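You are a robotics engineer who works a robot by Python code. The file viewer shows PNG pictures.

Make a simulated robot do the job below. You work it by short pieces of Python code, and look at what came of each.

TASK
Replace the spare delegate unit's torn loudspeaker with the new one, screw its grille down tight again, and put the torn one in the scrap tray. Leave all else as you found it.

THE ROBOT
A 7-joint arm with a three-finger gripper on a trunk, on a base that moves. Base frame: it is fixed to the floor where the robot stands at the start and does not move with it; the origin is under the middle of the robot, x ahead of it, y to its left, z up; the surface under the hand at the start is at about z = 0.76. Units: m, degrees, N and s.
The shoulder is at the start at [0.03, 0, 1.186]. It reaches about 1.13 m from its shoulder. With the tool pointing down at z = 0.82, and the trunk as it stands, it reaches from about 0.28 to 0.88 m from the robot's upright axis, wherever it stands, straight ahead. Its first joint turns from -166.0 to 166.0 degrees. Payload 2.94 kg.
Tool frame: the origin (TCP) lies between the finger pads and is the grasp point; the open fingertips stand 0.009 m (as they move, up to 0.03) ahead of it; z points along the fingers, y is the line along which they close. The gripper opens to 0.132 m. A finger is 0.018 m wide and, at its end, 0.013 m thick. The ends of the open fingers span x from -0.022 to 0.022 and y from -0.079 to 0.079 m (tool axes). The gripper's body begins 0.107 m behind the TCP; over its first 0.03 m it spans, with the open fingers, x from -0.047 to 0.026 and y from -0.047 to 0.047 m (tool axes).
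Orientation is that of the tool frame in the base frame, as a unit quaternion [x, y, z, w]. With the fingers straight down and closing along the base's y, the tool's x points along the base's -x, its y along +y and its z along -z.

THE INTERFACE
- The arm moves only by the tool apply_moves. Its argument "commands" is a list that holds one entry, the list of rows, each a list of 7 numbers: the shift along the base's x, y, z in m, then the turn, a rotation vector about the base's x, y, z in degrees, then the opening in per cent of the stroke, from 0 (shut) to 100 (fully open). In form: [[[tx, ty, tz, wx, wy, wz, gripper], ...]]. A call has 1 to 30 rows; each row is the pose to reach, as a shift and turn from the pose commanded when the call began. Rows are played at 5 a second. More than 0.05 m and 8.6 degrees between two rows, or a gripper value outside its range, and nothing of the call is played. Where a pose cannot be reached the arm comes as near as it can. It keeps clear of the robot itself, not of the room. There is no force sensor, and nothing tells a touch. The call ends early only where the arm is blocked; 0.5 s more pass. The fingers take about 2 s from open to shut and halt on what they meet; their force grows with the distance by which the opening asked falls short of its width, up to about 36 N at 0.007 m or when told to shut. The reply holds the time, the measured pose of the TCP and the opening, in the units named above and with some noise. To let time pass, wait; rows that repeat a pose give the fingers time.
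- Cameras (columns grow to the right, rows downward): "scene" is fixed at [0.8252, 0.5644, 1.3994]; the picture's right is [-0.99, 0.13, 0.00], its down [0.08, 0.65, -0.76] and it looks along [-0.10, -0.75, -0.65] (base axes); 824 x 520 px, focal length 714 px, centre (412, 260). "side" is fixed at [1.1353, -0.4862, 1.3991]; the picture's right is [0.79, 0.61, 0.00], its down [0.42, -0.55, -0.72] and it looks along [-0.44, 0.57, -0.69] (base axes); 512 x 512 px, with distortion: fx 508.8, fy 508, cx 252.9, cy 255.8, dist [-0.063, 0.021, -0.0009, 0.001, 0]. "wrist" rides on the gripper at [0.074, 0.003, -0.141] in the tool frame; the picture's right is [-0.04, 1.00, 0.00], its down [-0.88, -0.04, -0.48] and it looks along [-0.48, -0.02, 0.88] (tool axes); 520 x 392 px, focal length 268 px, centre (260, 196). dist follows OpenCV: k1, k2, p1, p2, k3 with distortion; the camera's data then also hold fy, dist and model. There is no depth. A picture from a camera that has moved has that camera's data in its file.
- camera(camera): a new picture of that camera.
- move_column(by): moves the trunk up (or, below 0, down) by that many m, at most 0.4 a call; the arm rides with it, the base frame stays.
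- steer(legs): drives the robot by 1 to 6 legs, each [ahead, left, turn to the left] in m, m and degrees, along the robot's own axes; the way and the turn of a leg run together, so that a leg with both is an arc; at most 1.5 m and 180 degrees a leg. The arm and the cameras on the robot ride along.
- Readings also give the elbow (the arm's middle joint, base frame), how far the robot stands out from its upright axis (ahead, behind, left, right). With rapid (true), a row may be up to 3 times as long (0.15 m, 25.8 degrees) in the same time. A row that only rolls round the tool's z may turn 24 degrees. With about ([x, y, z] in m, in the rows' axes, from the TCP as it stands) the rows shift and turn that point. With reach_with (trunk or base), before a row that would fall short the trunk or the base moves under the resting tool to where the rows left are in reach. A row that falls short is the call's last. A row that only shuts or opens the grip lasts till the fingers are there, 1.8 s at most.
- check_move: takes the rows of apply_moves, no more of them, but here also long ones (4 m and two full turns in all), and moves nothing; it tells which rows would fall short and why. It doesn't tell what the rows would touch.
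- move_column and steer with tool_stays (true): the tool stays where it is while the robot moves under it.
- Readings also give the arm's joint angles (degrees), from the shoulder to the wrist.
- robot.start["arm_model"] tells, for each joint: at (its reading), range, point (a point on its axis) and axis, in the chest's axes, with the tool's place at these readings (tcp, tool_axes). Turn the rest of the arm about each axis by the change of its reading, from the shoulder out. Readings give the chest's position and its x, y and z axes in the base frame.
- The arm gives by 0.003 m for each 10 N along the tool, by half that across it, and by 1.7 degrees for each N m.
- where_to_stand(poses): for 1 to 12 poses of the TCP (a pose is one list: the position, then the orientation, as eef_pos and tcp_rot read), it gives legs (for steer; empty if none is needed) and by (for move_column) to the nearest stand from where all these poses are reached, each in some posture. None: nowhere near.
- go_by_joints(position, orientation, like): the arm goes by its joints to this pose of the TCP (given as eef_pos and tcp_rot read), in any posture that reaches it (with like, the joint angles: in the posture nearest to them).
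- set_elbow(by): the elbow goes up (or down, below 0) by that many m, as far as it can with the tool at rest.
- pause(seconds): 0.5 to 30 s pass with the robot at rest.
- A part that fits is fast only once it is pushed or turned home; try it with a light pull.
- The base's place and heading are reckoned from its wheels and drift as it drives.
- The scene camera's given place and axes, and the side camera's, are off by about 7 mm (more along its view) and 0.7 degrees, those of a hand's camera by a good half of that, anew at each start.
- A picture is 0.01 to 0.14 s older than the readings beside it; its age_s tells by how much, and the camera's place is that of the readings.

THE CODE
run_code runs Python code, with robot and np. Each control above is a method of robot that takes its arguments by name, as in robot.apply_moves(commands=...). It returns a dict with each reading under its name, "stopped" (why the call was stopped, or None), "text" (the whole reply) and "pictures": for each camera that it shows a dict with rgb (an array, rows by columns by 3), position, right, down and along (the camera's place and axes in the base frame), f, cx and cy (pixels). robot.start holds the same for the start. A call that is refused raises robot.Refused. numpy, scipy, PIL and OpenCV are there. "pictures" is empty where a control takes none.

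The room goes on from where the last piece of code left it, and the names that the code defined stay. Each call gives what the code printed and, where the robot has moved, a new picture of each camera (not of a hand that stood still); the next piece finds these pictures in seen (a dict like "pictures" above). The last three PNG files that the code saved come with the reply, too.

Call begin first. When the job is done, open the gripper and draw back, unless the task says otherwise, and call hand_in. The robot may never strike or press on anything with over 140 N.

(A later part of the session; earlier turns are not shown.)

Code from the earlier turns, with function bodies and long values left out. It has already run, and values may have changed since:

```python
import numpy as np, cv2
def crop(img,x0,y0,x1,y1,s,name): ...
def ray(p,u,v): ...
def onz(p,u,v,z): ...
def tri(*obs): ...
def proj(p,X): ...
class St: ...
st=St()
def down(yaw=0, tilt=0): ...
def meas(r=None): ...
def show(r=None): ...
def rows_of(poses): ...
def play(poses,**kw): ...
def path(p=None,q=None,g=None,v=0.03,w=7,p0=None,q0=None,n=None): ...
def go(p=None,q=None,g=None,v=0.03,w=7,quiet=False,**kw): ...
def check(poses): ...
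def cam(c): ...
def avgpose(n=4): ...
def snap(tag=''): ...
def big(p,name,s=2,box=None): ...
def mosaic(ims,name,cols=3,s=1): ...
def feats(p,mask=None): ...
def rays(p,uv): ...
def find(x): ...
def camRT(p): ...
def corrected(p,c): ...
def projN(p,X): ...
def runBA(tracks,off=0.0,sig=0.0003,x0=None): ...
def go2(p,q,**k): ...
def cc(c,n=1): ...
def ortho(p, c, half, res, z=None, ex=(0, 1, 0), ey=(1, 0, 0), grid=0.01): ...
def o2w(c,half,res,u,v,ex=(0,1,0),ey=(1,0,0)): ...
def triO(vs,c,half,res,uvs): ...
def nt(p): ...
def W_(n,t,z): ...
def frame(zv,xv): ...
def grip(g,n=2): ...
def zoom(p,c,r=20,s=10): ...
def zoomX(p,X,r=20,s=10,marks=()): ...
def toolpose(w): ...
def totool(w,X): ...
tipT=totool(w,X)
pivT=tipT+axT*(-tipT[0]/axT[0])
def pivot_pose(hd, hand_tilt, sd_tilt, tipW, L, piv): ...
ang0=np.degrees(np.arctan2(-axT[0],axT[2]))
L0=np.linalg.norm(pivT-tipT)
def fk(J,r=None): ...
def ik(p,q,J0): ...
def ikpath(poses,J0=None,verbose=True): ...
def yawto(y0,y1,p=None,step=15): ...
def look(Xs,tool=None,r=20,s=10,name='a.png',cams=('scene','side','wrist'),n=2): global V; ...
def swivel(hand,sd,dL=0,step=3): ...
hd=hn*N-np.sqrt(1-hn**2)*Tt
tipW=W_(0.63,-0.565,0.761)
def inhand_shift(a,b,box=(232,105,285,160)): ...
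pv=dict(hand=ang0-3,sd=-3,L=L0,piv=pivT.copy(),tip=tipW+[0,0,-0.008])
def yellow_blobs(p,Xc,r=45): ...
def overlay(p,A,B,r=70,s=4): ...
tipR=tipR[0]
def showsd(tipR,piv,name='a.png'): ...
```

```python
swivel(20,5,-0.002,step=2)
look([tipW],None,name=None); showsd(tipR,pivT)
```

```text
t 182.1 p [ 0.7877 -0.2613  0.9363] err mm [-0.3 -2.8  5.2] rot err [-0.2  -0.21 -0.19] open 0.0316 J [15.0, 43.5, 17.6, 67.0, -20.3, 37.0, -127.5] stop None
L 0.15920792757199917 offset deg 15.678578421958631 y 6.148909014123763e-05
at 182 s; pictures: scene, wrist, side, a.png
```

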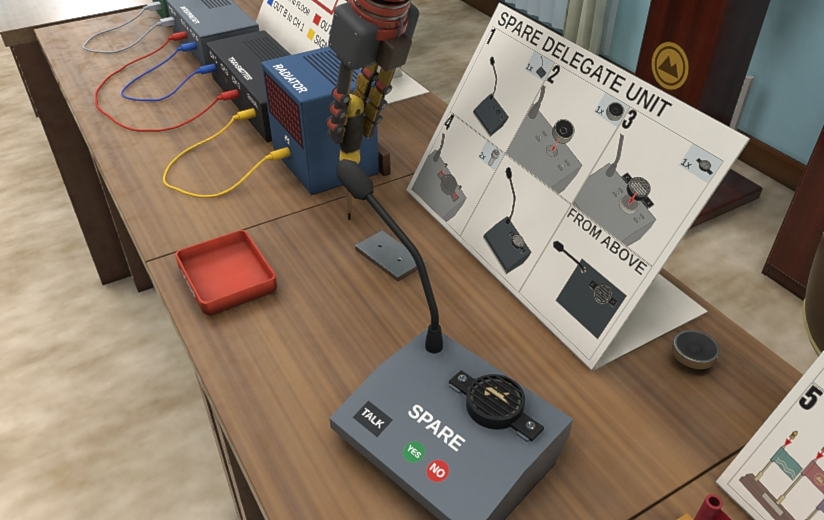

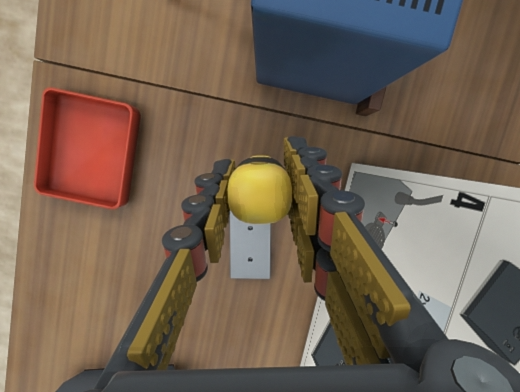

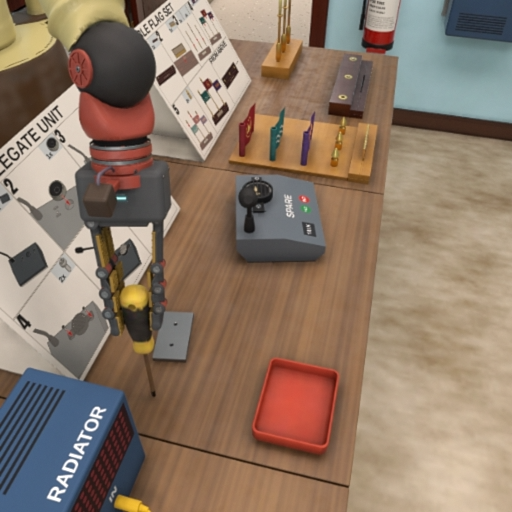

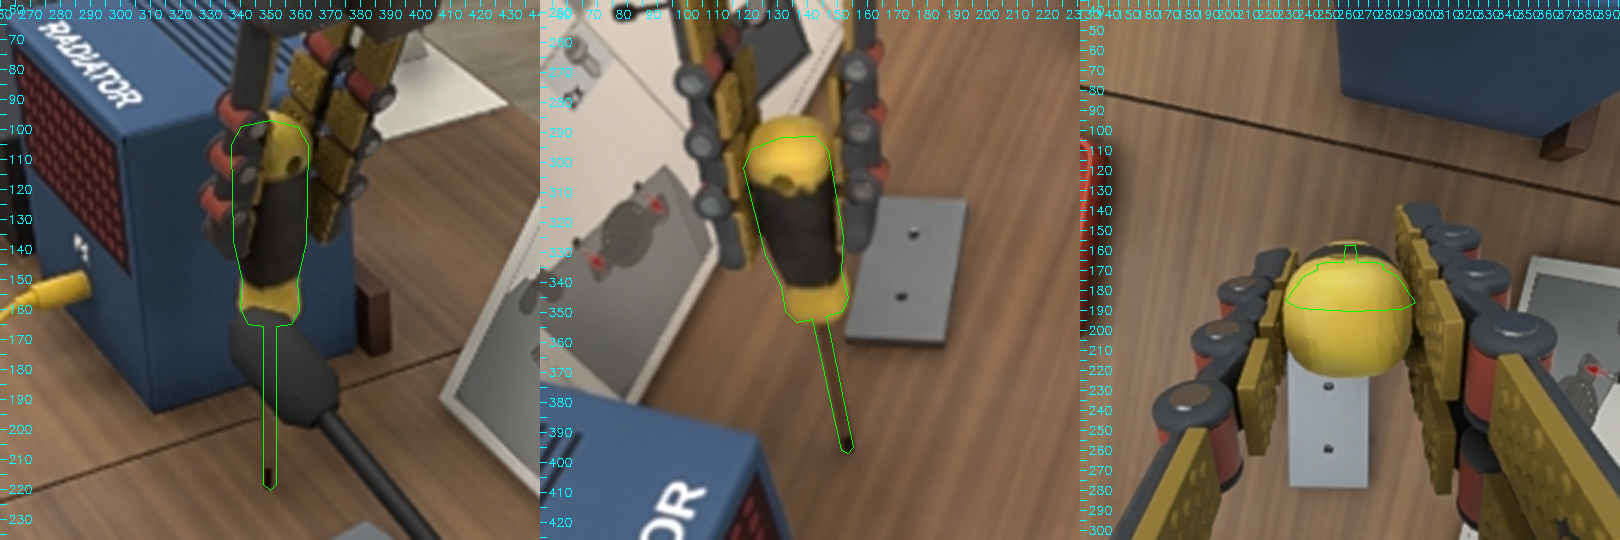

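```python
swivel(4.5,5,-0.003,step=2)
look([tipW],None,name=None); showsd(tipR,pivT)
```

```text
t 184.3 p [ 0.7918 -0.2643  0.936 ] err mm [ 0.5 -1.4  6.7] rot err [ 0.15 -0.05  0.11] open 0.0316 J [18.4, 54.3, 9.9, 54.8, -2.8, 57.0, -144.4] stop None
L 0.1564377452449189 offset deg -0.4650321623522989 y -0.00024373381139016187
at 184 s; pictures: scene, wrist, side, a.png
```

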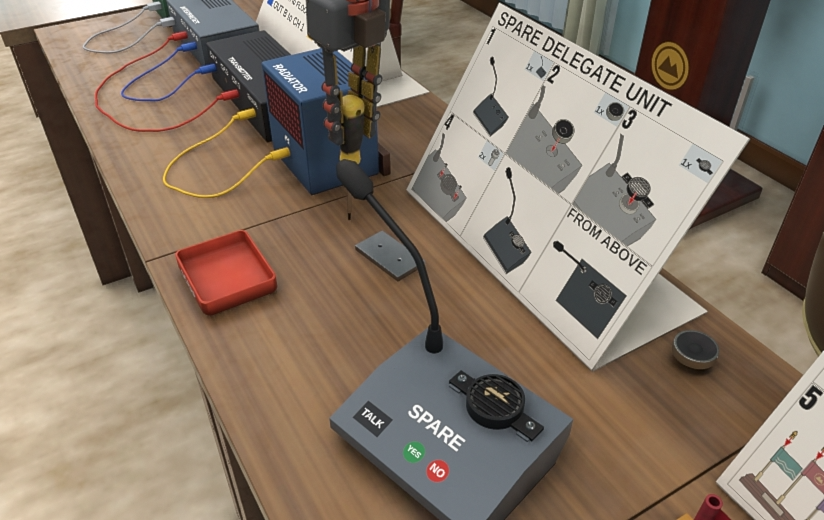

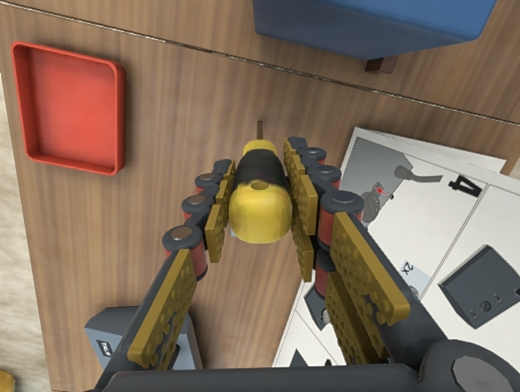

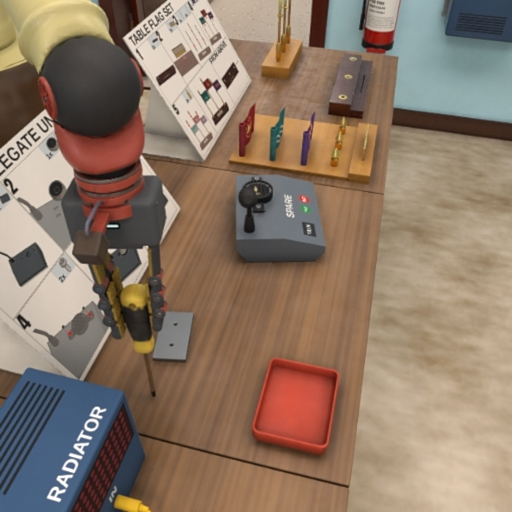

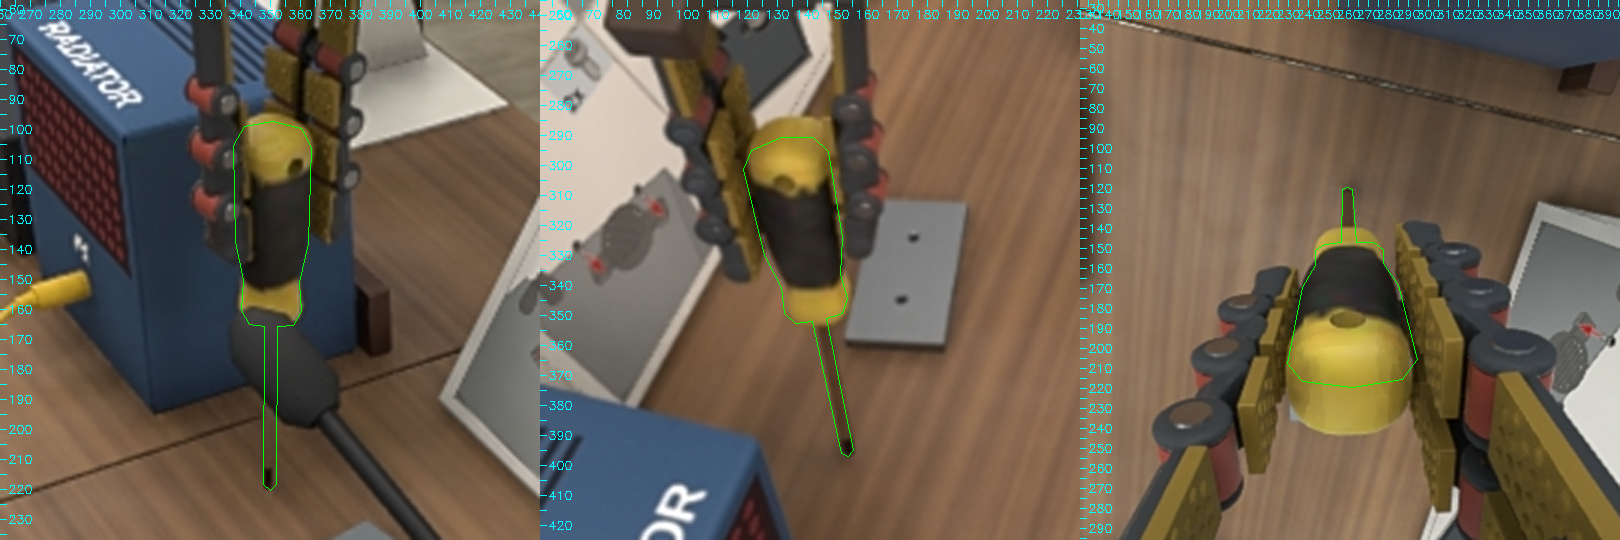

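```python
grip(10,4)
go(st.p+[0,0,0.05],v=0.012)
yw=np.degrees(np.arctan2(-hd[1],-hd[0])); print(yw)
go(W_(0.60,-0.50,1.22),down(yw))
SA=np.array([0.705,0.0928,0.824]); SB=np.array([0.6503,0.1596,0.824])
go(W_(0.60,-0.12,1.20),down(yw))
yawto(yw,0)
tipT=np.array([0.001,0,0.1763])
go(SB+[0,0,0.176+0.04],down(0))
look([SB+[0,0,0.04]],tipT,20,12)
```

```text
t 185.6 p [ 0.7913 -0.2639  0.9359] err mm [-0.  -1.   6.6] rot err [ 0.25 -0.1   0.12] open 0.0316 J [18.4, 54.2, 10.0, 55.0, -2.7, 56.8, -144.5] stop None
t 187.8 p [ 0.7902 -0.2616  0.9828] err mm [-1.1  1.3  3.5] rot err [0.2  0.05 0.11] open 0.0316 J [18.3, 51.2, 8.9, 55.6, -2.7, 60.4, -144.6] stop None
127.37751218592993
t 190.2 p [ 0.748  -0.2255  1.2239] err mm [0.7 1.6 3.9] rot err [0.31 0.36 0.01] open 0.0316 J [17.6, 41.6, 0.7, 51.9, 0.2, 85.9, -145.0] stop None
t 194.0 p [0.5975 0.122  1.2011] err mm [-1.9 -0.9  1.1] rot err [0.05 0.1  0.01] open 0.0316 J [-12.0, 11.8, 12.6, 87.4, 0.1, 68.1, -115.5] stop None
t 196.2 p [0.5997 0.1224 1.2014] err mm [ 0.3 -0.5  1.4] rot err [-0.11  0.11 -0.11] open 0.0316 J [-12.1, 11.4, 13.4, 86.7, -0.1, 68.2, 12.2] stop None
t 198.3 p [0.6495 0.1589 1.0391] err mm [-0.8 -0.7 -0.9] rot err [-0.11  0.    0.23] open 0.0316 J [-14.4, 23.8, 19.3, 82.7, -0.1, 53.8, 14.4] stop None
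tool pt [0.6478 0.1583 0.8627] minus target mm [-2.5 -1.3 -1.3]
at 198 s; pictures: scene, wrist, side, a.png
```

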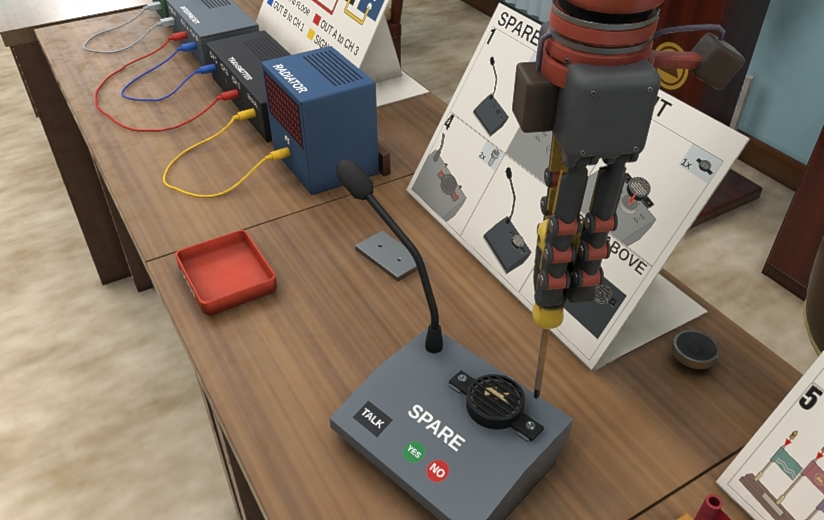

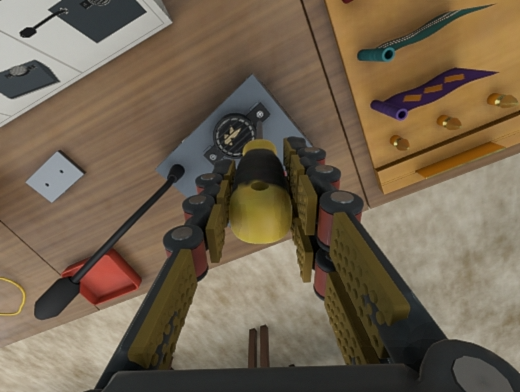

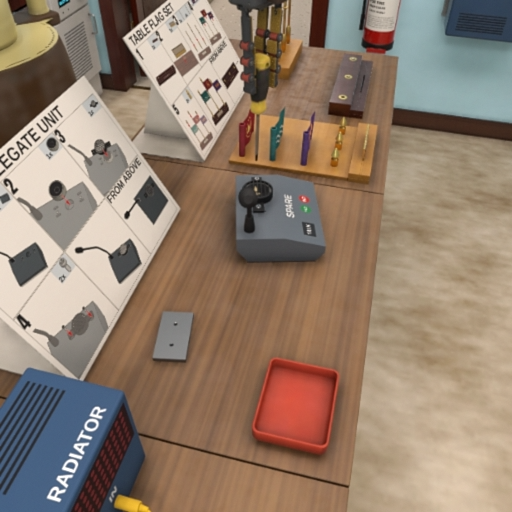

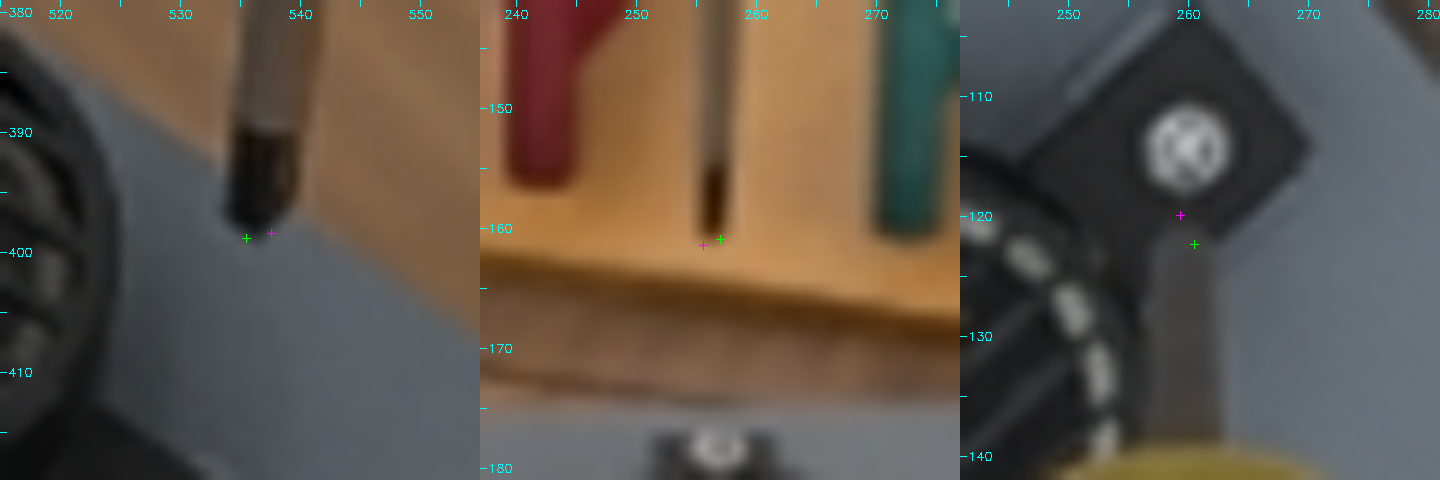

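```python
def darkblob(p,X,r=9,lo=28,hi=50):
    c=proj(p,X); x0,y0=int(c[0])-r,int(c[1])-r
    g=cv2.cvtColor(p['rgb'][y0:y0+2*r+1,x0:x0+2*r+1],cv2.COLOR_RGB2GRAY).astype(float)
    g=cv2.resize(g,None,fx=4,fy=4,interpolation=cv2.INTER_CUBIC)
    wgt=np.clip((hi-g)/(hi-lo),0,1)
    n,lab=cv2.connectedComponents((wgt>0).astype(np.uint8))
    if n<2: return None
    yy,xx=np.mgrid[:g.shape[0],:g.shape[1]]
    best=max(range(1,n),key=lambda k:(wgt*(lab==k)*np.exp(-((xx-4*r)**2+(yy-4*r)**2)/(2*(2*r)**2))).sum())
    wgt=wgt*(lab==best)
    return x0+((wgt*xx).sum()/wgt.sum()+0.5)/4,y0+((wgt*yy).sum()/wgt.sum()+0.5)/4
def tipcal(yaws,y0):
    recs=[];ims=[]
    for y in yaws:
        yawto(y0,y); y0=y; robot.pause(seconds=0.5)
        s=cc('scene',2);d=cc('side',2);w=cc('wrist');p,q=toolpose(w)
        X=p+q.apply(tipT-[0,0,0.006]); a=darkblob(s,X);b=darkblob(d,X,6,45,75)
        Y,e=tri((s,*a),(d,*b)); recs.append((p,q,Y)); print(y,Y,e,(q.inv().apply(Y-p)*1000).round(1))
        ims.append(zoomX(s,X,12,10,[(Y,(0,255,0))]))
    A=np.vstack([np.hstack([q.as_matrix(),np.eye(3)[:,:2]]) for p,q,Y in recs]); b=np.concatenate([Y-p for p,q,Y in recs])
    sol=np.linalg.lstsq(A,b,rcond=None)[0]; print('sol mm',sol*1000,'res',((A@sol-b)*1000).reshape(-1,3).round(1))
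    mosaic(ims,'a.png',cols=4); return sol,recs
sol,recs=tipcal([-50,-100,-150,-75,0,50,100,150],0)
```

```text
t 200.2 p [0.649  0.1588 1.0423] err mm [-1.3 -0.8  2.3] rot err [-0.15 -0.06  0.2 ] open 0.0316 J [-14.4, 23.5, 19.6, 82.6, -0.2, 53.9, 64.3] stop None
-50 [0.6495 0.1597 0.8726] [0.0004, 0.0004] [  0.7   1.5 167. ]
t 201.9 p [0.6494 0.1588 1.041 ] err mm [-0.9 -0.8  1. ] rot err [-0.4   0.12 -0.14] open 0.0316 J [-14.5, 23.6, 19.8, 82.2, -0.4, 54.2, 114.7] stop None
-100 [0.6506 0.1585 0.873 ] [0.0008, 0.0008] [  1.4   1.  167.3]
t 203.7 p [0.6498 0.1586 1.041 ] err mm [-0.5 -1.   1. ] rot err [-0.11 -0.03 -0.09] open 0.0316 J [-14.4, 23.7, 20.3, 82.2, -0.1, 53.6, 164.4] stop None
-150 [0.6513 0.1584 0.8724] [0.0004, 0.0004] [  1.6   0.7 168.2]
t 205.5 p [0.6503 0.159  1.0415] err mm [ 0.  -0.6  1.5] rot err [0.   0.   0.11] open 0.0316 J [-14.4, 23.5, 20.6, 81.9, 0.1, 53.6, 89.2] stop None
-75 [0.6513 0.1607 0.8727] [0.0006, 0.0006] [  2.1   0.5 168.1]
t 207.4 p [0.6498 0.161  1.0415] err mm [-0.5  1.4  1.5] rot err [-0.34  0.11  0.11] open 0.0316 J [-14.5, 23.3, 20.9, 81.7, -0.2, 54.0, 14.5] stop None
0 [0.6491 0.1593 0.8742] [0.0007, 0.0007] [ -1.1   0.3 169.3]
t 209.1 p [0.6499 0.1606 1.0401] err mm [-0.4  1.   0.1] rot err [-0.1  -0.05 -0.05] open 0.0316 J [-14.4, 23.2, 21.2, 81.6, 0.0, 53.7, -35.5] stop None
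50 [0.6498 0.1593 0.8725] [0.0003, 0.0003] [  0.9   0.9 168. ]
t 210.8 p [0.6493 0.1597 1.041 ] err mm [-1.   0.1  1. ] rot err [-0.07 -0.09 -0.18] open 0.0316 J [-14.4, 22.9, 21.5, 81.7, -0.1, 53.4, -85.5] stop None
100 [0.6504 0.1584 0.8736] [0.0007, 0.0007] [ -0.   -1.  167.7]
t 212.4 p [0.6515 0.159  1.0405] err mm [ 1.2 -0.6  0.5] rot err [-0.08  0.14  0.09] open 0.0316 J [-14.3, 23.1, 21.5, 81.2, 0.1, 54.0, -135.9] stop None
150 [0.6506 0.1574 0.8733] [0.0005, 0.0005] [ -0.3  -0.  167.1]
sol mm [  0.6156   0.3935 167.8374   0.5053   0.6075] res [[-0.3 -0.2 -0.8]
 [-0.3 -0.1 -0.5]
 [-0.5  0.4  0.4]
 [ 0.8 -0.9  0.2]
 [-1.2  0.7  1.4]
 [ 1.1  0.5  0.1]
 [-0.7 -0.3 -0.1]
 [ 1.1 -0.2 -0.7]]
at 213 s; pictures: scene, wrist, side, a.png
```

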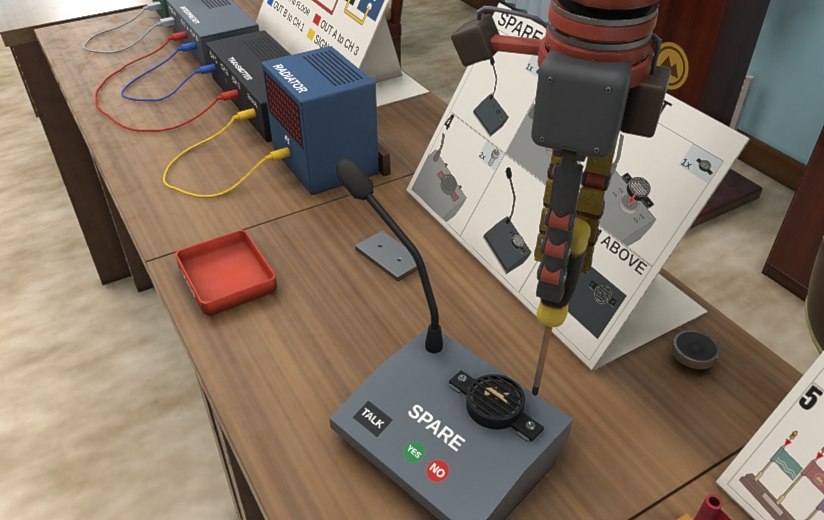

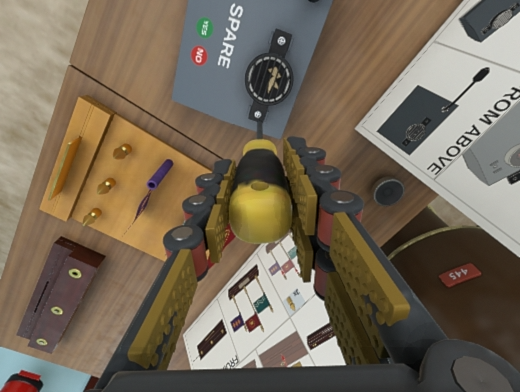

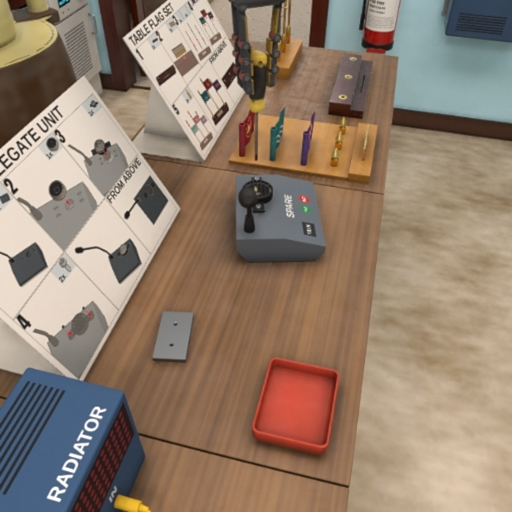

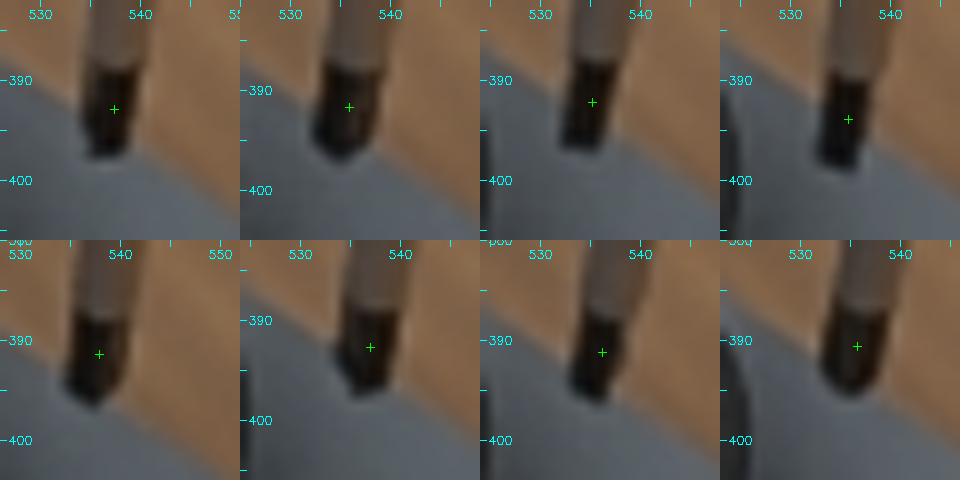

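```python
tipT=np.array([0.0006,0.0004,0.175])
REF=cc('scene',6); REFD=cc('side',6)
def tp(X,yaw): 
    q=down(yaw); return np.array(X)-q.apply(tipT),q
yawto(150,-150,step=20)
bias=np.array([0,0.0005,0])
go(*tp(SB+bias+[0,0,0.012],-150),v=0.01)
go(*tp(SB+bias+[0,0,0.002],-150),v=0.003)
look([SB],tipT,15,16)
```

```text
t 216.9 p [0.6496 0.1591 1.0421] err mm [-0.7 -0.5  2.1] rot err [0.08 0.14 0.27] open 0.0316 J [-14.3, 22.5, 22.6, 80.5, 0.1, 54.1, 163.9] stop None
t 218.0 p [0.6497 0.1586 1.0136] err mm [ 0.1 -1.5  2.6] rot err [-0.11 -0.03  0.13] open 0.0316 J [-14.3, 23.8, 24.0, 80.9, 0.0, 51.1, 164.1] stop None
t 219.1 p [0.6478 0.1601 1.0019] err mm [-1.8 -0.   0.9] rot err [-0.11 -0.03  0.13] open 0.0316 J [-14.4, 24.2, 24.5, 81.0, -0.1, 50.1, 164.2] stop None
tool pt [0.6492 0.1576 0.8277] minus target mm [-1.1 -2.   3.7]
at 219 s; pictures: scene, wrist, side, a.png
```

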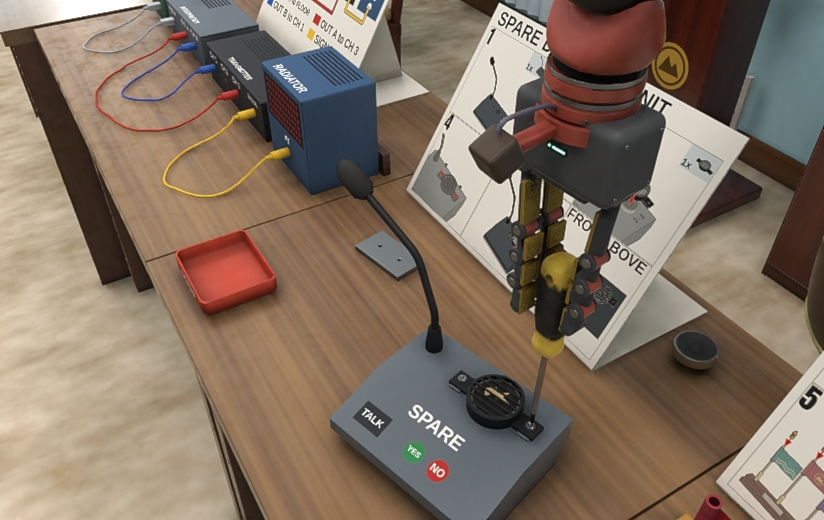

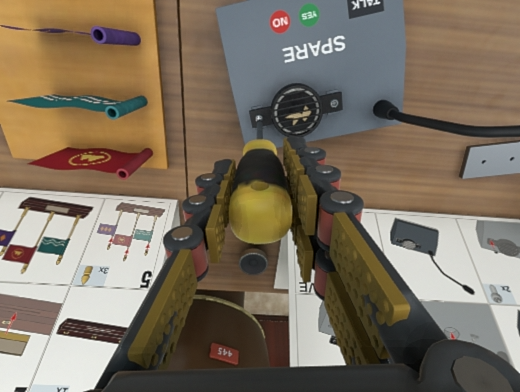

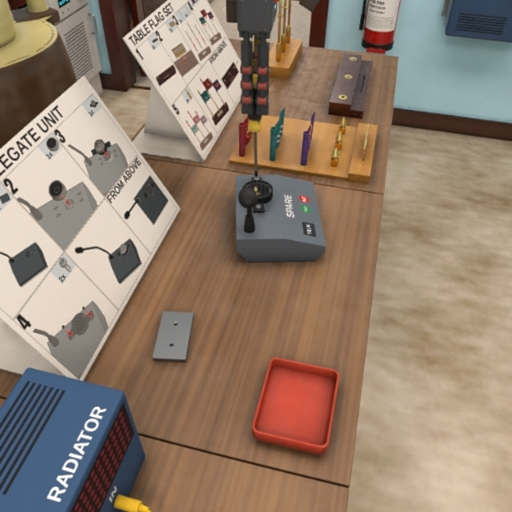

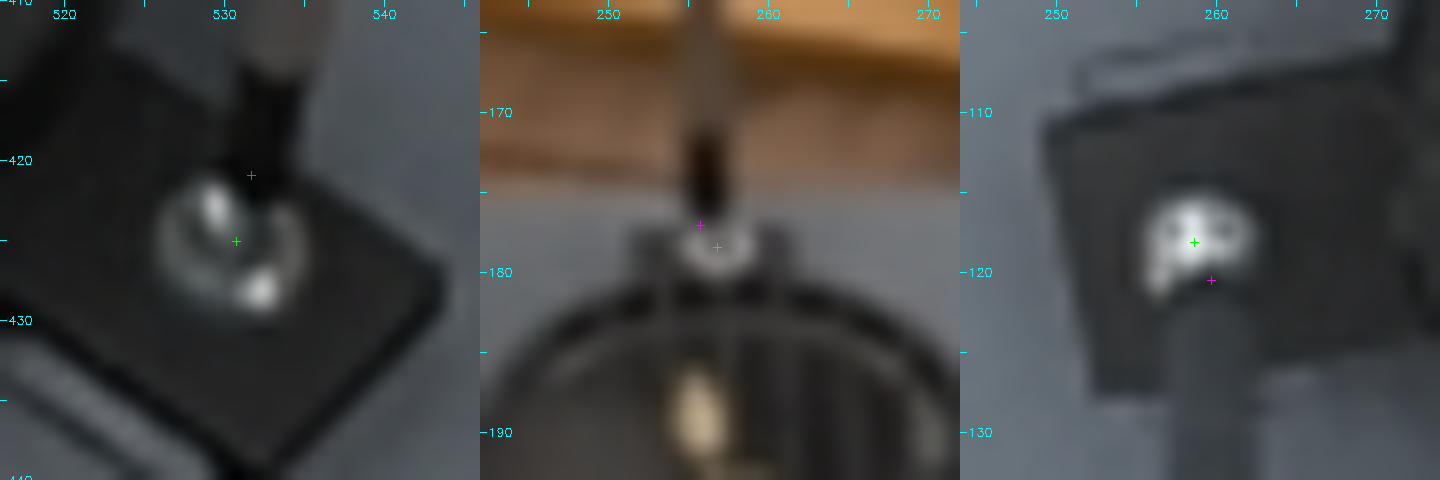

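```python
def tipnow(n=1):
    w=cc('wrist'); p,q=toolpose(w); return p+q.apply(tipT),np.degrees((q*st.R.inv()).as_rotvec())
bias=np.array([0.001,0.0013,0])
for dz in (0.002,0,-0.002,-0.004,-0.006):
    go(*tp(SB+bias+[0,0,dz],-150),quiet=True); robot.pause(seconds=0.5)
    t_,e_=tipnow(); print(dz,((t_-SB)*1000).round(1),e_.round(2))
look([SB],tipT,15,16)
```

```text
0.002 [ 0.2 -0.9  3.7] [-0.14  0.1   0.25]
0 [-1.2 -1.2  2.5] [-0.14  0.08  0.21]
-0.002 [ 1.1 -2.2  0.2] [-0.03  0.49  0.27]
-0.004 [-0.  -1.6 -0.4] [-0.    0.51  0.23]
-0.006 [ 0.  -1.5 -0.4] [-0.06  0.47  0.26]
tool pt [0.6503 0.1581 0.8236] minus target mm [ 0.  -1.5 -0.4]
at 225 s; pictures: scene, wrist, side, a.png
```

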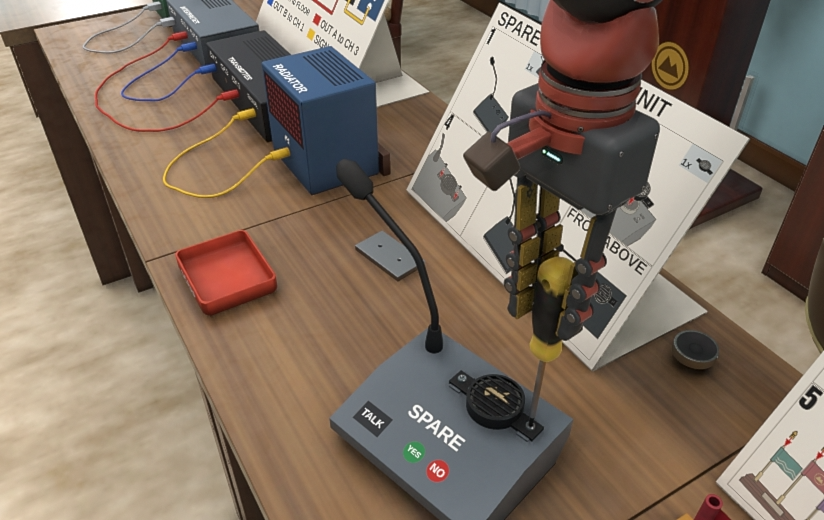

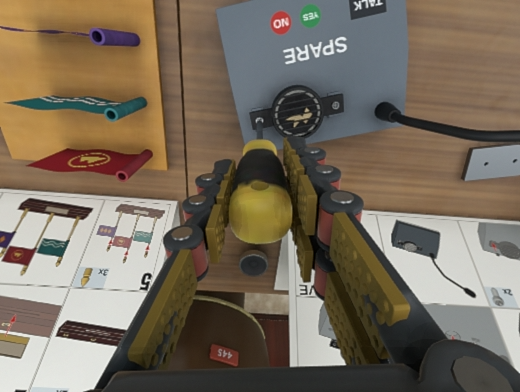

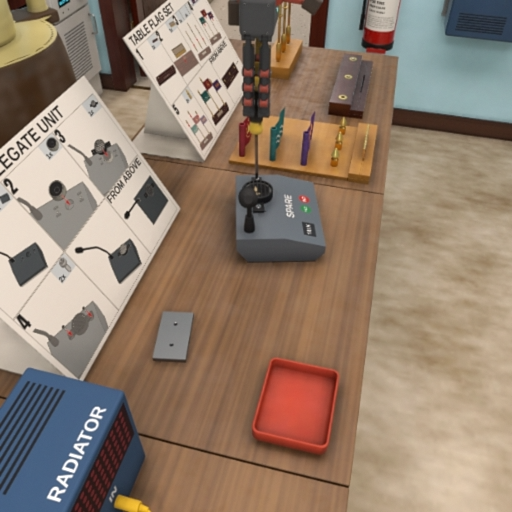

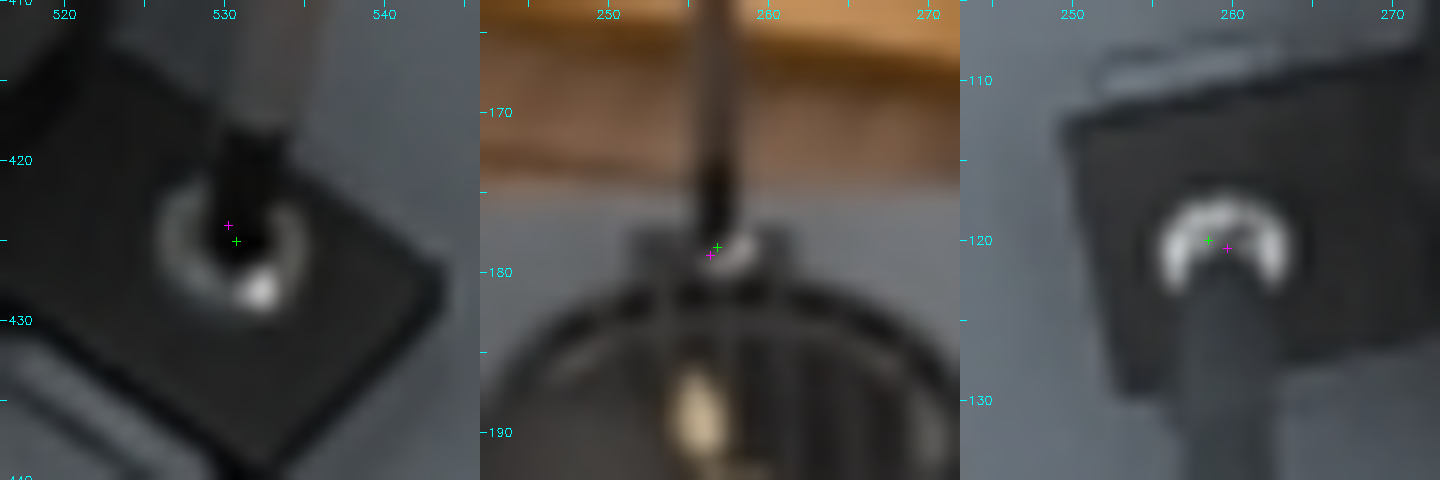

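```python
bias=np.array([0.0003,0.0008,0])
def turn(X,y0,y1,z0,z1,step=6):
    n=max(1,int(np.ceil(abs(y1-y0)/step)))
    ps=[(*tp(X+[0,0,z0+(z1-z0)*k/n],y0+(y1-y0)*k/n),st.g) for k in range(1,n+1)]
    m=max(1,min(30,int(160/(abs(y1-y0)/n+1e-9))))
    for i in range(0,n,m):
        r=play(ps[i:i+m])
        if r['stopped']: return False
    return True
def unit_shift(s,ref=None):
    ref=ref or REF
    return inhand_shift(ref['rgb'],s['rgb'],(352,398,396,440)),inhand_shift(ref['rgb'],s['rgb'],(400,440,452,485))
y=-150; ims=[]
for k in range(6):
    turn(SB+bias,y,y+15,-0.006,-0.006,5); y+=15
    t_,e_=tipnow(); s=cc('scene',2); print(y,((t_-SB)*1000).round(1),e_.round(2),st.last['opening'],unit_shift(s))
    ims.append(zoomX(s,SB,15,12))
mosaic(ims,'a.png')
```

```text
-135 [-1.8 -0.9 -2.3] [-0.03  0.22 -0.06] 0.0316 ((-0.01, 0.0, 1.0), (-0.0, -0.0, 0.999))
-120 [-1.2 -0.9 -1.7] [-0.09  0.38  0.15] 0.0316 ((-0.01, 0.0, 1.0), (-0.0, -0.0, 0.999))
-105 [ 0.1 -1.2 -1.7] [ 0.04 -0.01 -0.13] 0.0316 ((-0.01, 0.0, 1.0), (-0.01, -0.0, 0.999))
-90 [-0.6  0.3 -2. ] [0.08 0.29 0.01] 0.0316 ((-0.01, 0.0, 1.0), (-0.01, -0.0, 0.999))
-75 [-0.9  0.1 -1. ] [ 0.08  0.1  -0.18] 0.0316 ((-0.01, 0.0, 1.0), (-0.01, -0.0, 0.999))
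-60 [ 0.7 -0.5 -2.1] [ 0.08 -0.02  0.06] 0.0316 ((-0.01, 0.0, 1.0), (-0.01, -0.0, 0.999))
at 231 s; pictures: scene, wrist, side, a.png
```

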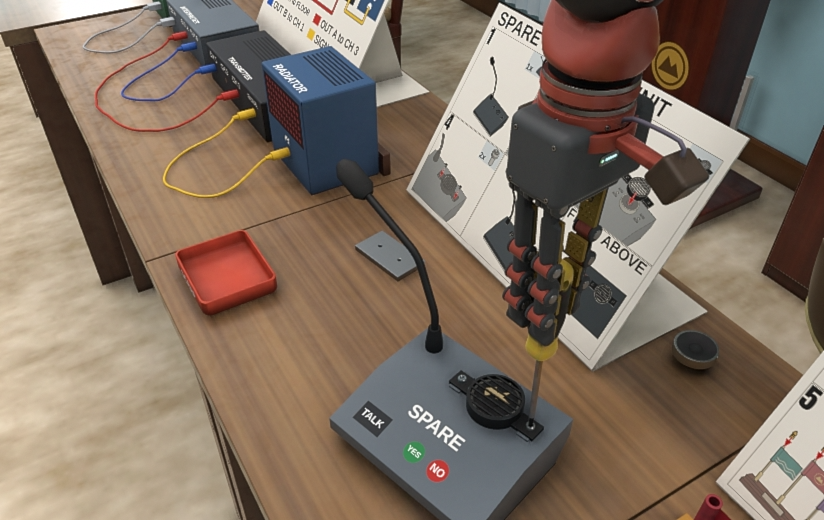

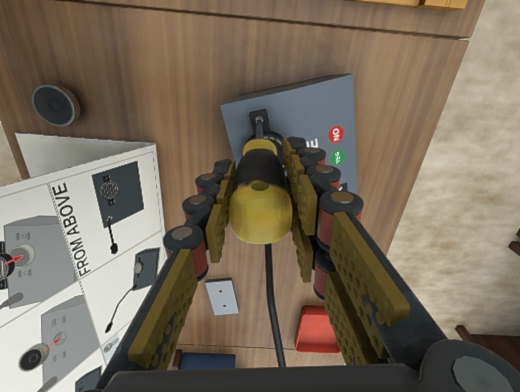

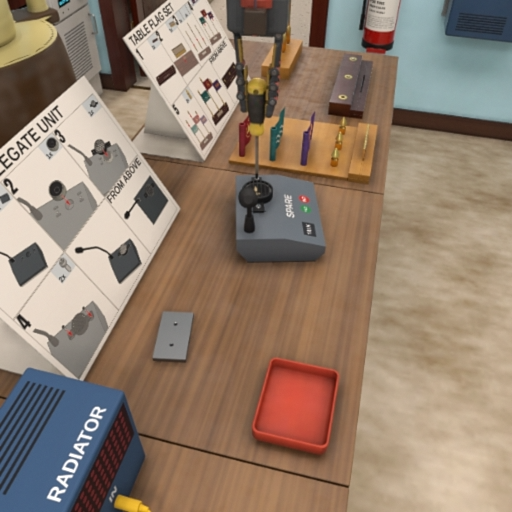

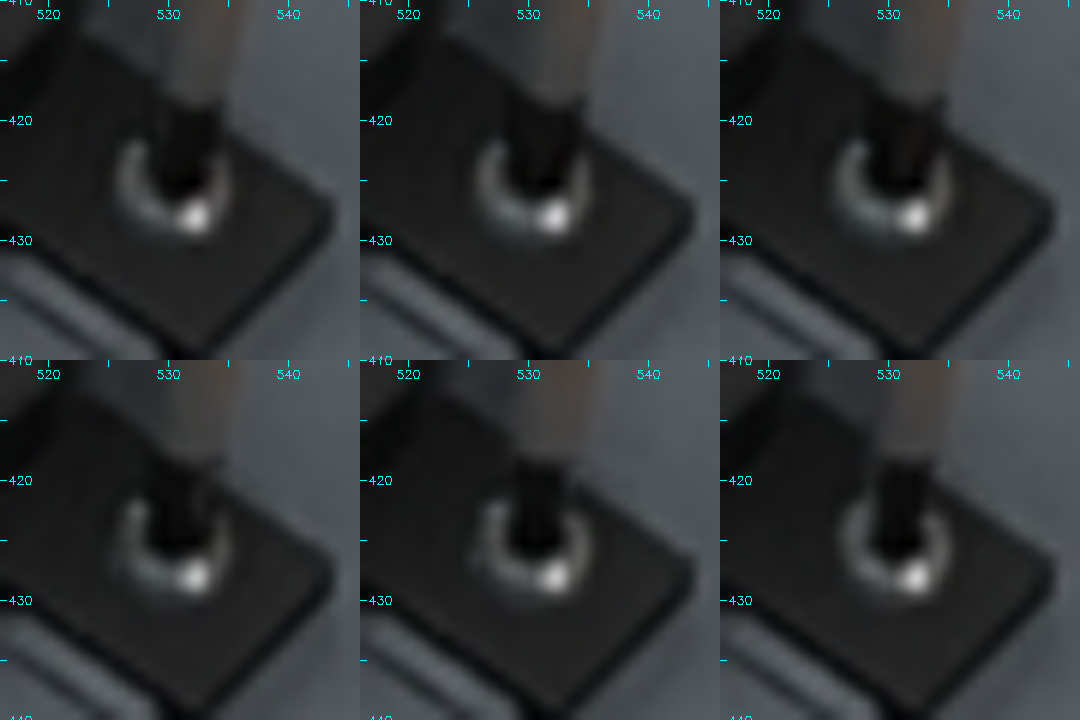

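```python
for k in range(4):
    turn(SB+bias,y,y+60,-0.006,-0.006,8); y+=60
    t_,e_=tipnow(); print(y,((t_-SB)*1000).round(1),e_.round(2),st.last['joint angles'][6])
s1=cc('scene',4)
go(*tp(SB+bias+[0,0,0.012],y),v=0.004)
s2=cc('scene',6); w=cc('wrist',4)
print(unit_shift(s2), inhand_shift(REF['rgb'],s2['rgb'],(525,421,537,432)))
mosaic([zoomX(v,SB,15,14,[(SB,(0,255,0))]) for v in (REF,s1,s2,w)],'a.png',cols=4)
```

```text
0 [ 0.  -0.8 -1.7] [ 0.01 -0.12  0.11] 14.3
60 [-0.1  0.8 -1.3] [ 0.48  0.01 -0.07] -46.2
120 [-2.2  0.6 -0.9] [ 0.27  0.3  -0.29] -105.8
180 [-1.8 -1.2 -0.9] [0.06 0.41 0.07] -165.8
t 239.9 p [0.6502 0.1607 1.0116] err mm [ 0.2 -0.1  0.6] rot err [-0.23  0.11  0.  ] open 0.0316 J [-14.4, 23.5, 24.8, 80.1, -0.2, 51.3, -165.5] stop None
((-0.03, -0.0, 0.999), (-0.02, -0.0, 0.999)) (0.03, -0.56, 0.824)
at 240 s; pictures: scene, wrist, side, a.png
```

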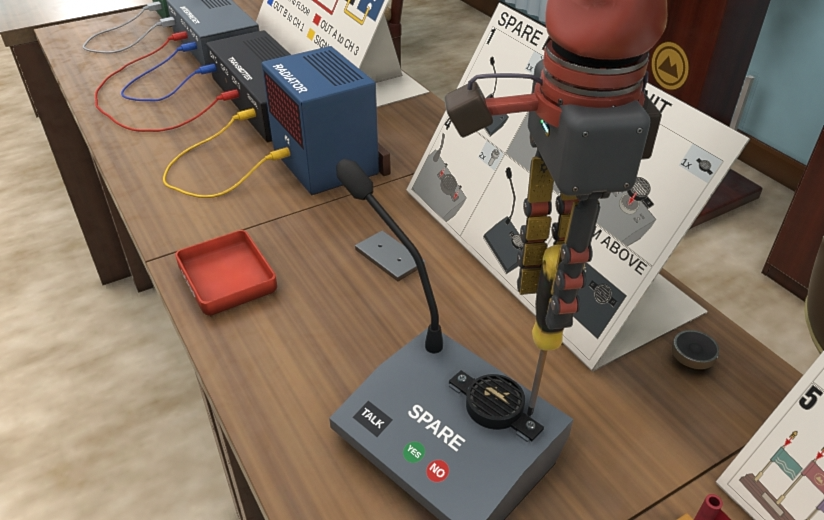

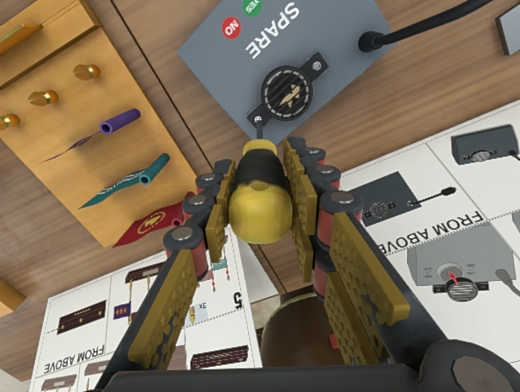

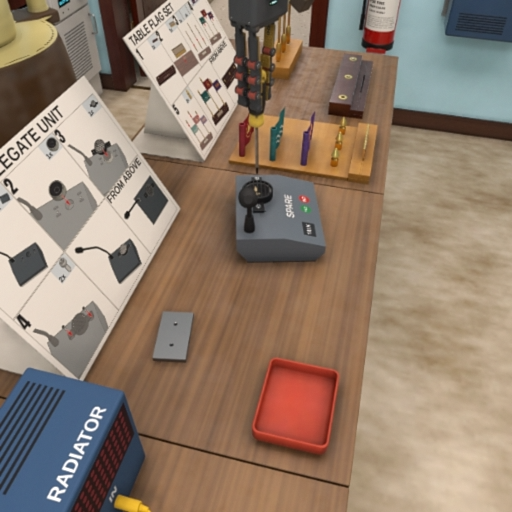

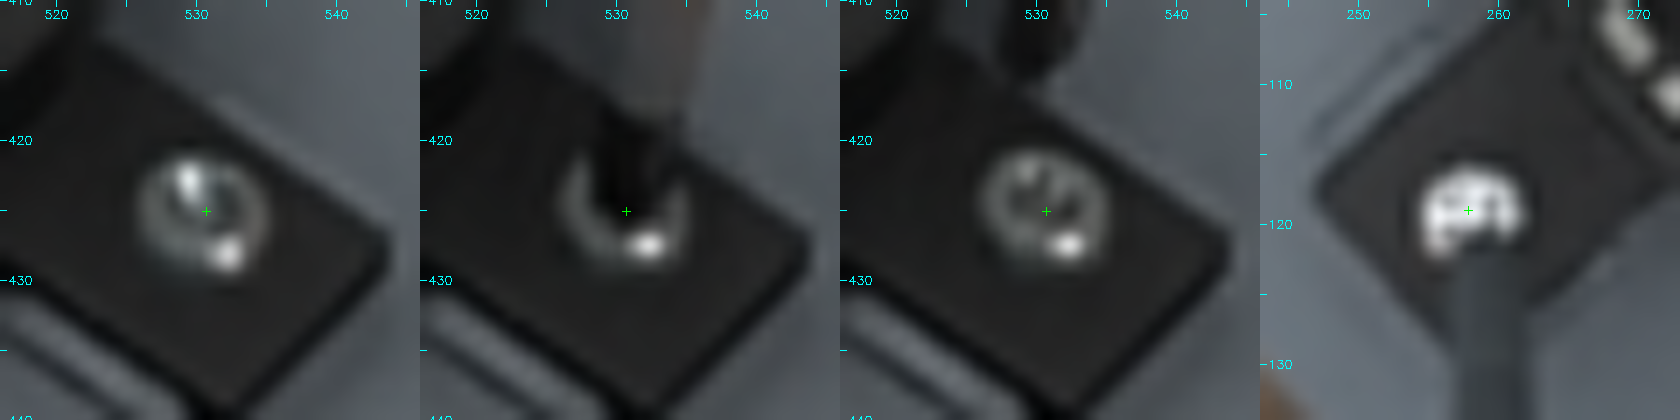

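```python
def glint(s,c,r=3):
    g=cv2.cvtColor(s['rgb'],cv2.COLOR_RGB2GRAY).astype(float)
    x0,y0=int(c[0]),int(c[1]); a=g[y0-r:y0+r+1,x0-r:x0+r+1]; j,i=np.unravel_index(a.argmax(),a.shape); j+=y0-r;i+=x0-r
    a=g[j-2:j+3,i-2:i+3]; wgt=np.clip(a-0.55*a.max(),0,None); yy,xx=np.mgrid[-2:3,-2:3]
    return np.array([i+0.5+(wgt*xx).sum()/wgt.sum(),j+0.5+(wgt*yy).sum()/wgt.sum()]),a.max()
gB0,_=glint(REF,(532,428)); dzB=(proj(REF,SB+[0,0,0.001])-proj(REF,SB)); print(gB0,dzB)
def rise(s,g0,dz,h): 
    g,m=glint(s,g0+dz*h*1000,2); return (g-g0)[1]/dz[1]/1000,(g-g0).round(2),m
print(rise(s2,gB0,dzB,0.001))
def stroke(S_,h,y_now,y0,y1,dh,g0,dzv,press=0.006,lift=0.012,ims=None):
    X=S_+bias
    turn(X,y_now,y0,h+lift,h+lift,20)
    go(*tp(X+[0,0,h+0.003],y0),v=0.005,quiet=True)
    go(*tp(X+[0,0,h-press],y0),v=0.003,quiet=True)
    t0,e0=tipnow(); sa=cc('scene',2)
    turn(X,y0,y1,h-press,h-press+dh,8)
    t1,e1=tipnow(); sb=cc('scene',3)
    go(*tp(X+[0,0,h+dh+lift],y1),v=0.004,quiet=True)
    sc=cc('scene',4); r_=rise(sc,g0,dzv,h+dh)
    print('in',((t0-S_)*1000).round(1),e0.round(1),'end',((t1-S_)*1000).round(1),e1.round(1),'rise',round(r_[0]*1000,2),r_[1:],'unit',unit_shift(sc)[0])
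    if ims is not None: ims+= [zoomX(v,S_+[0,0,0.006],18,10,[(S_,(0,255,0))]) for v in (sa,sb,sc)]
    return r_[0]
ims=[]; h=0.001; turnsB=318
for k in range(2):
    h=stroke(SB,h,180,-90,180,0.0007,gB0,dzB,ims=ims); turnsB+=270
mosaic(ims,'a.png')
```

```text
[532.1409 428.0252] [ 0.1142 -0.6326]
(np.float64(0.0008302706368312343), array([ 0.1 , -0.53]), np.float64(216.0))
in [-0.5 -0.3 -1.5] [-0.1  0.1 -0. ] end [-0.2 -1.6 -0.1] [-0.2  0.3 -0.2] rise 1.3 (array([ 0.2 , -0.82]), np.float64(216.0)) unit (-0.03, -0.0, 0.999)
in [-0.2 -0.3 -0.3] [-0.3  0.1  0.3] end [ 0.4 -1.  -0.4] [-0.1  0.3 -0.1] rise 1.98 (array([ 0.34, -1.25]), np.float64(202.0)) unit (-0.04, -0.01, 0.999)
at 269 s; pictures: scene, wrist, side, a.png
```

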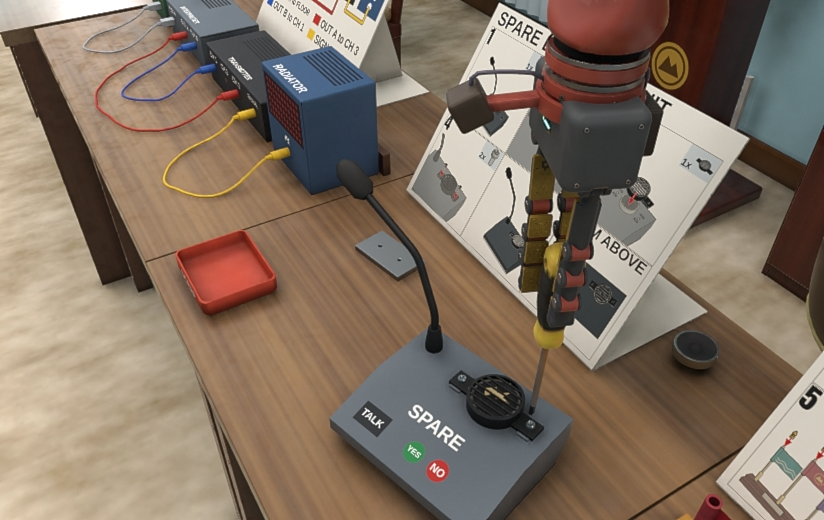

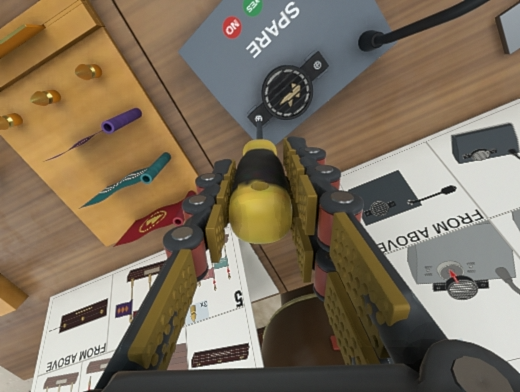

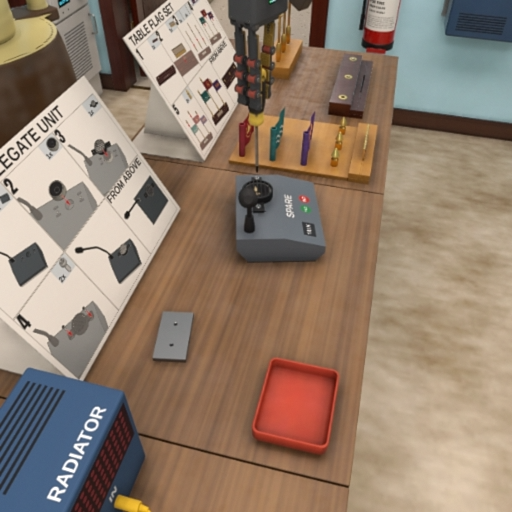

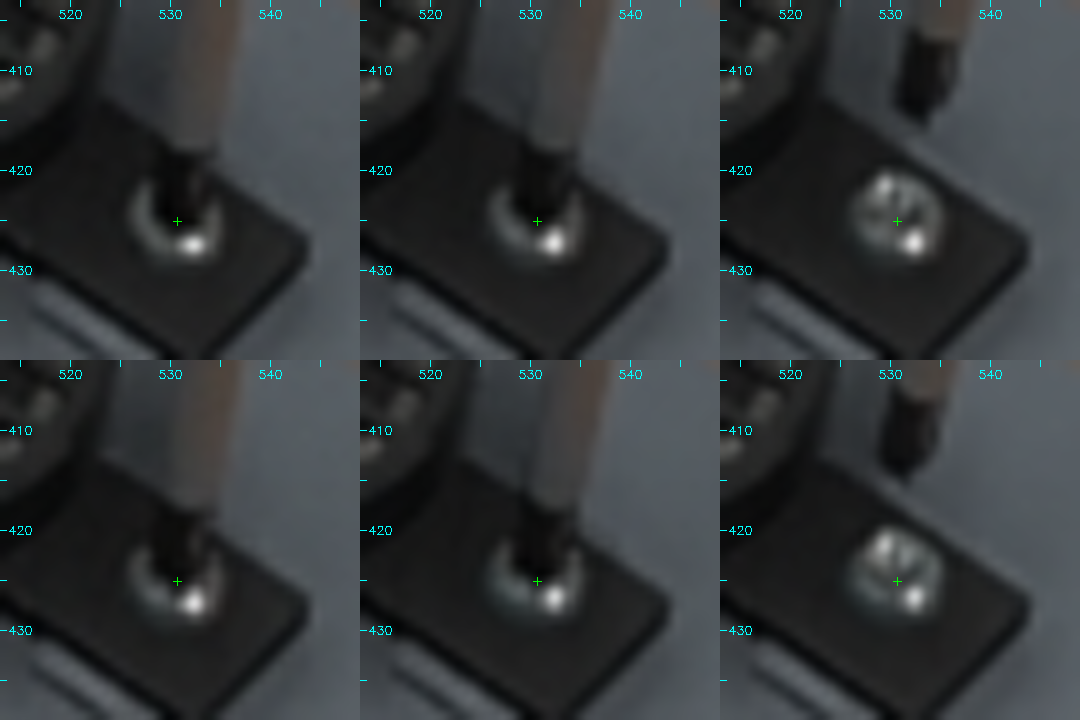

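```python
ims=[]
for k in range(3):
    h2=stroke(SB,h,180,-90,180,0.0006,gB0,dzB,press=0.0055,ims=ims); turnsB+=270
    if not 0.00025<h2-h<0.0011: print('change',h,h2); break
    h=h2
print(turnsB); mosaic(ims,'a.png')
```

```text
in [-0.  -0.9  0.5] [-0.3  0.  -0.1] end [-0.8 -1.6  1.3] [ 0.2  0.2 -0. ] rise 2.41 (array([ 0.25, -1.53]), np.float64(214.0)) unit (-0.04, -0.01, 0.998)
in [ 0.6 -1.5  0.9] [-0.2 -0.1 -0.1] end [-1.6 -0.8  0.7] [0.2 0.5 0.1] rise 3.17 (array([ 0.2 , -2.01]), np.float64(203.0)) unit (-0.05, -0.01, 0.998)
in [-0.8 -0.7  1.2] [-0.2  0.3  0.1] end [-1.4 -0.   0.8] [0.1 0.5 0.2] rise 3.51 (array([ 0.51, -2.22]), np.float64(173.0)) unit (-0.05, -0.01, 0.998)
1668
at 311 s; pictures: scene, wrist, side, a.png
```

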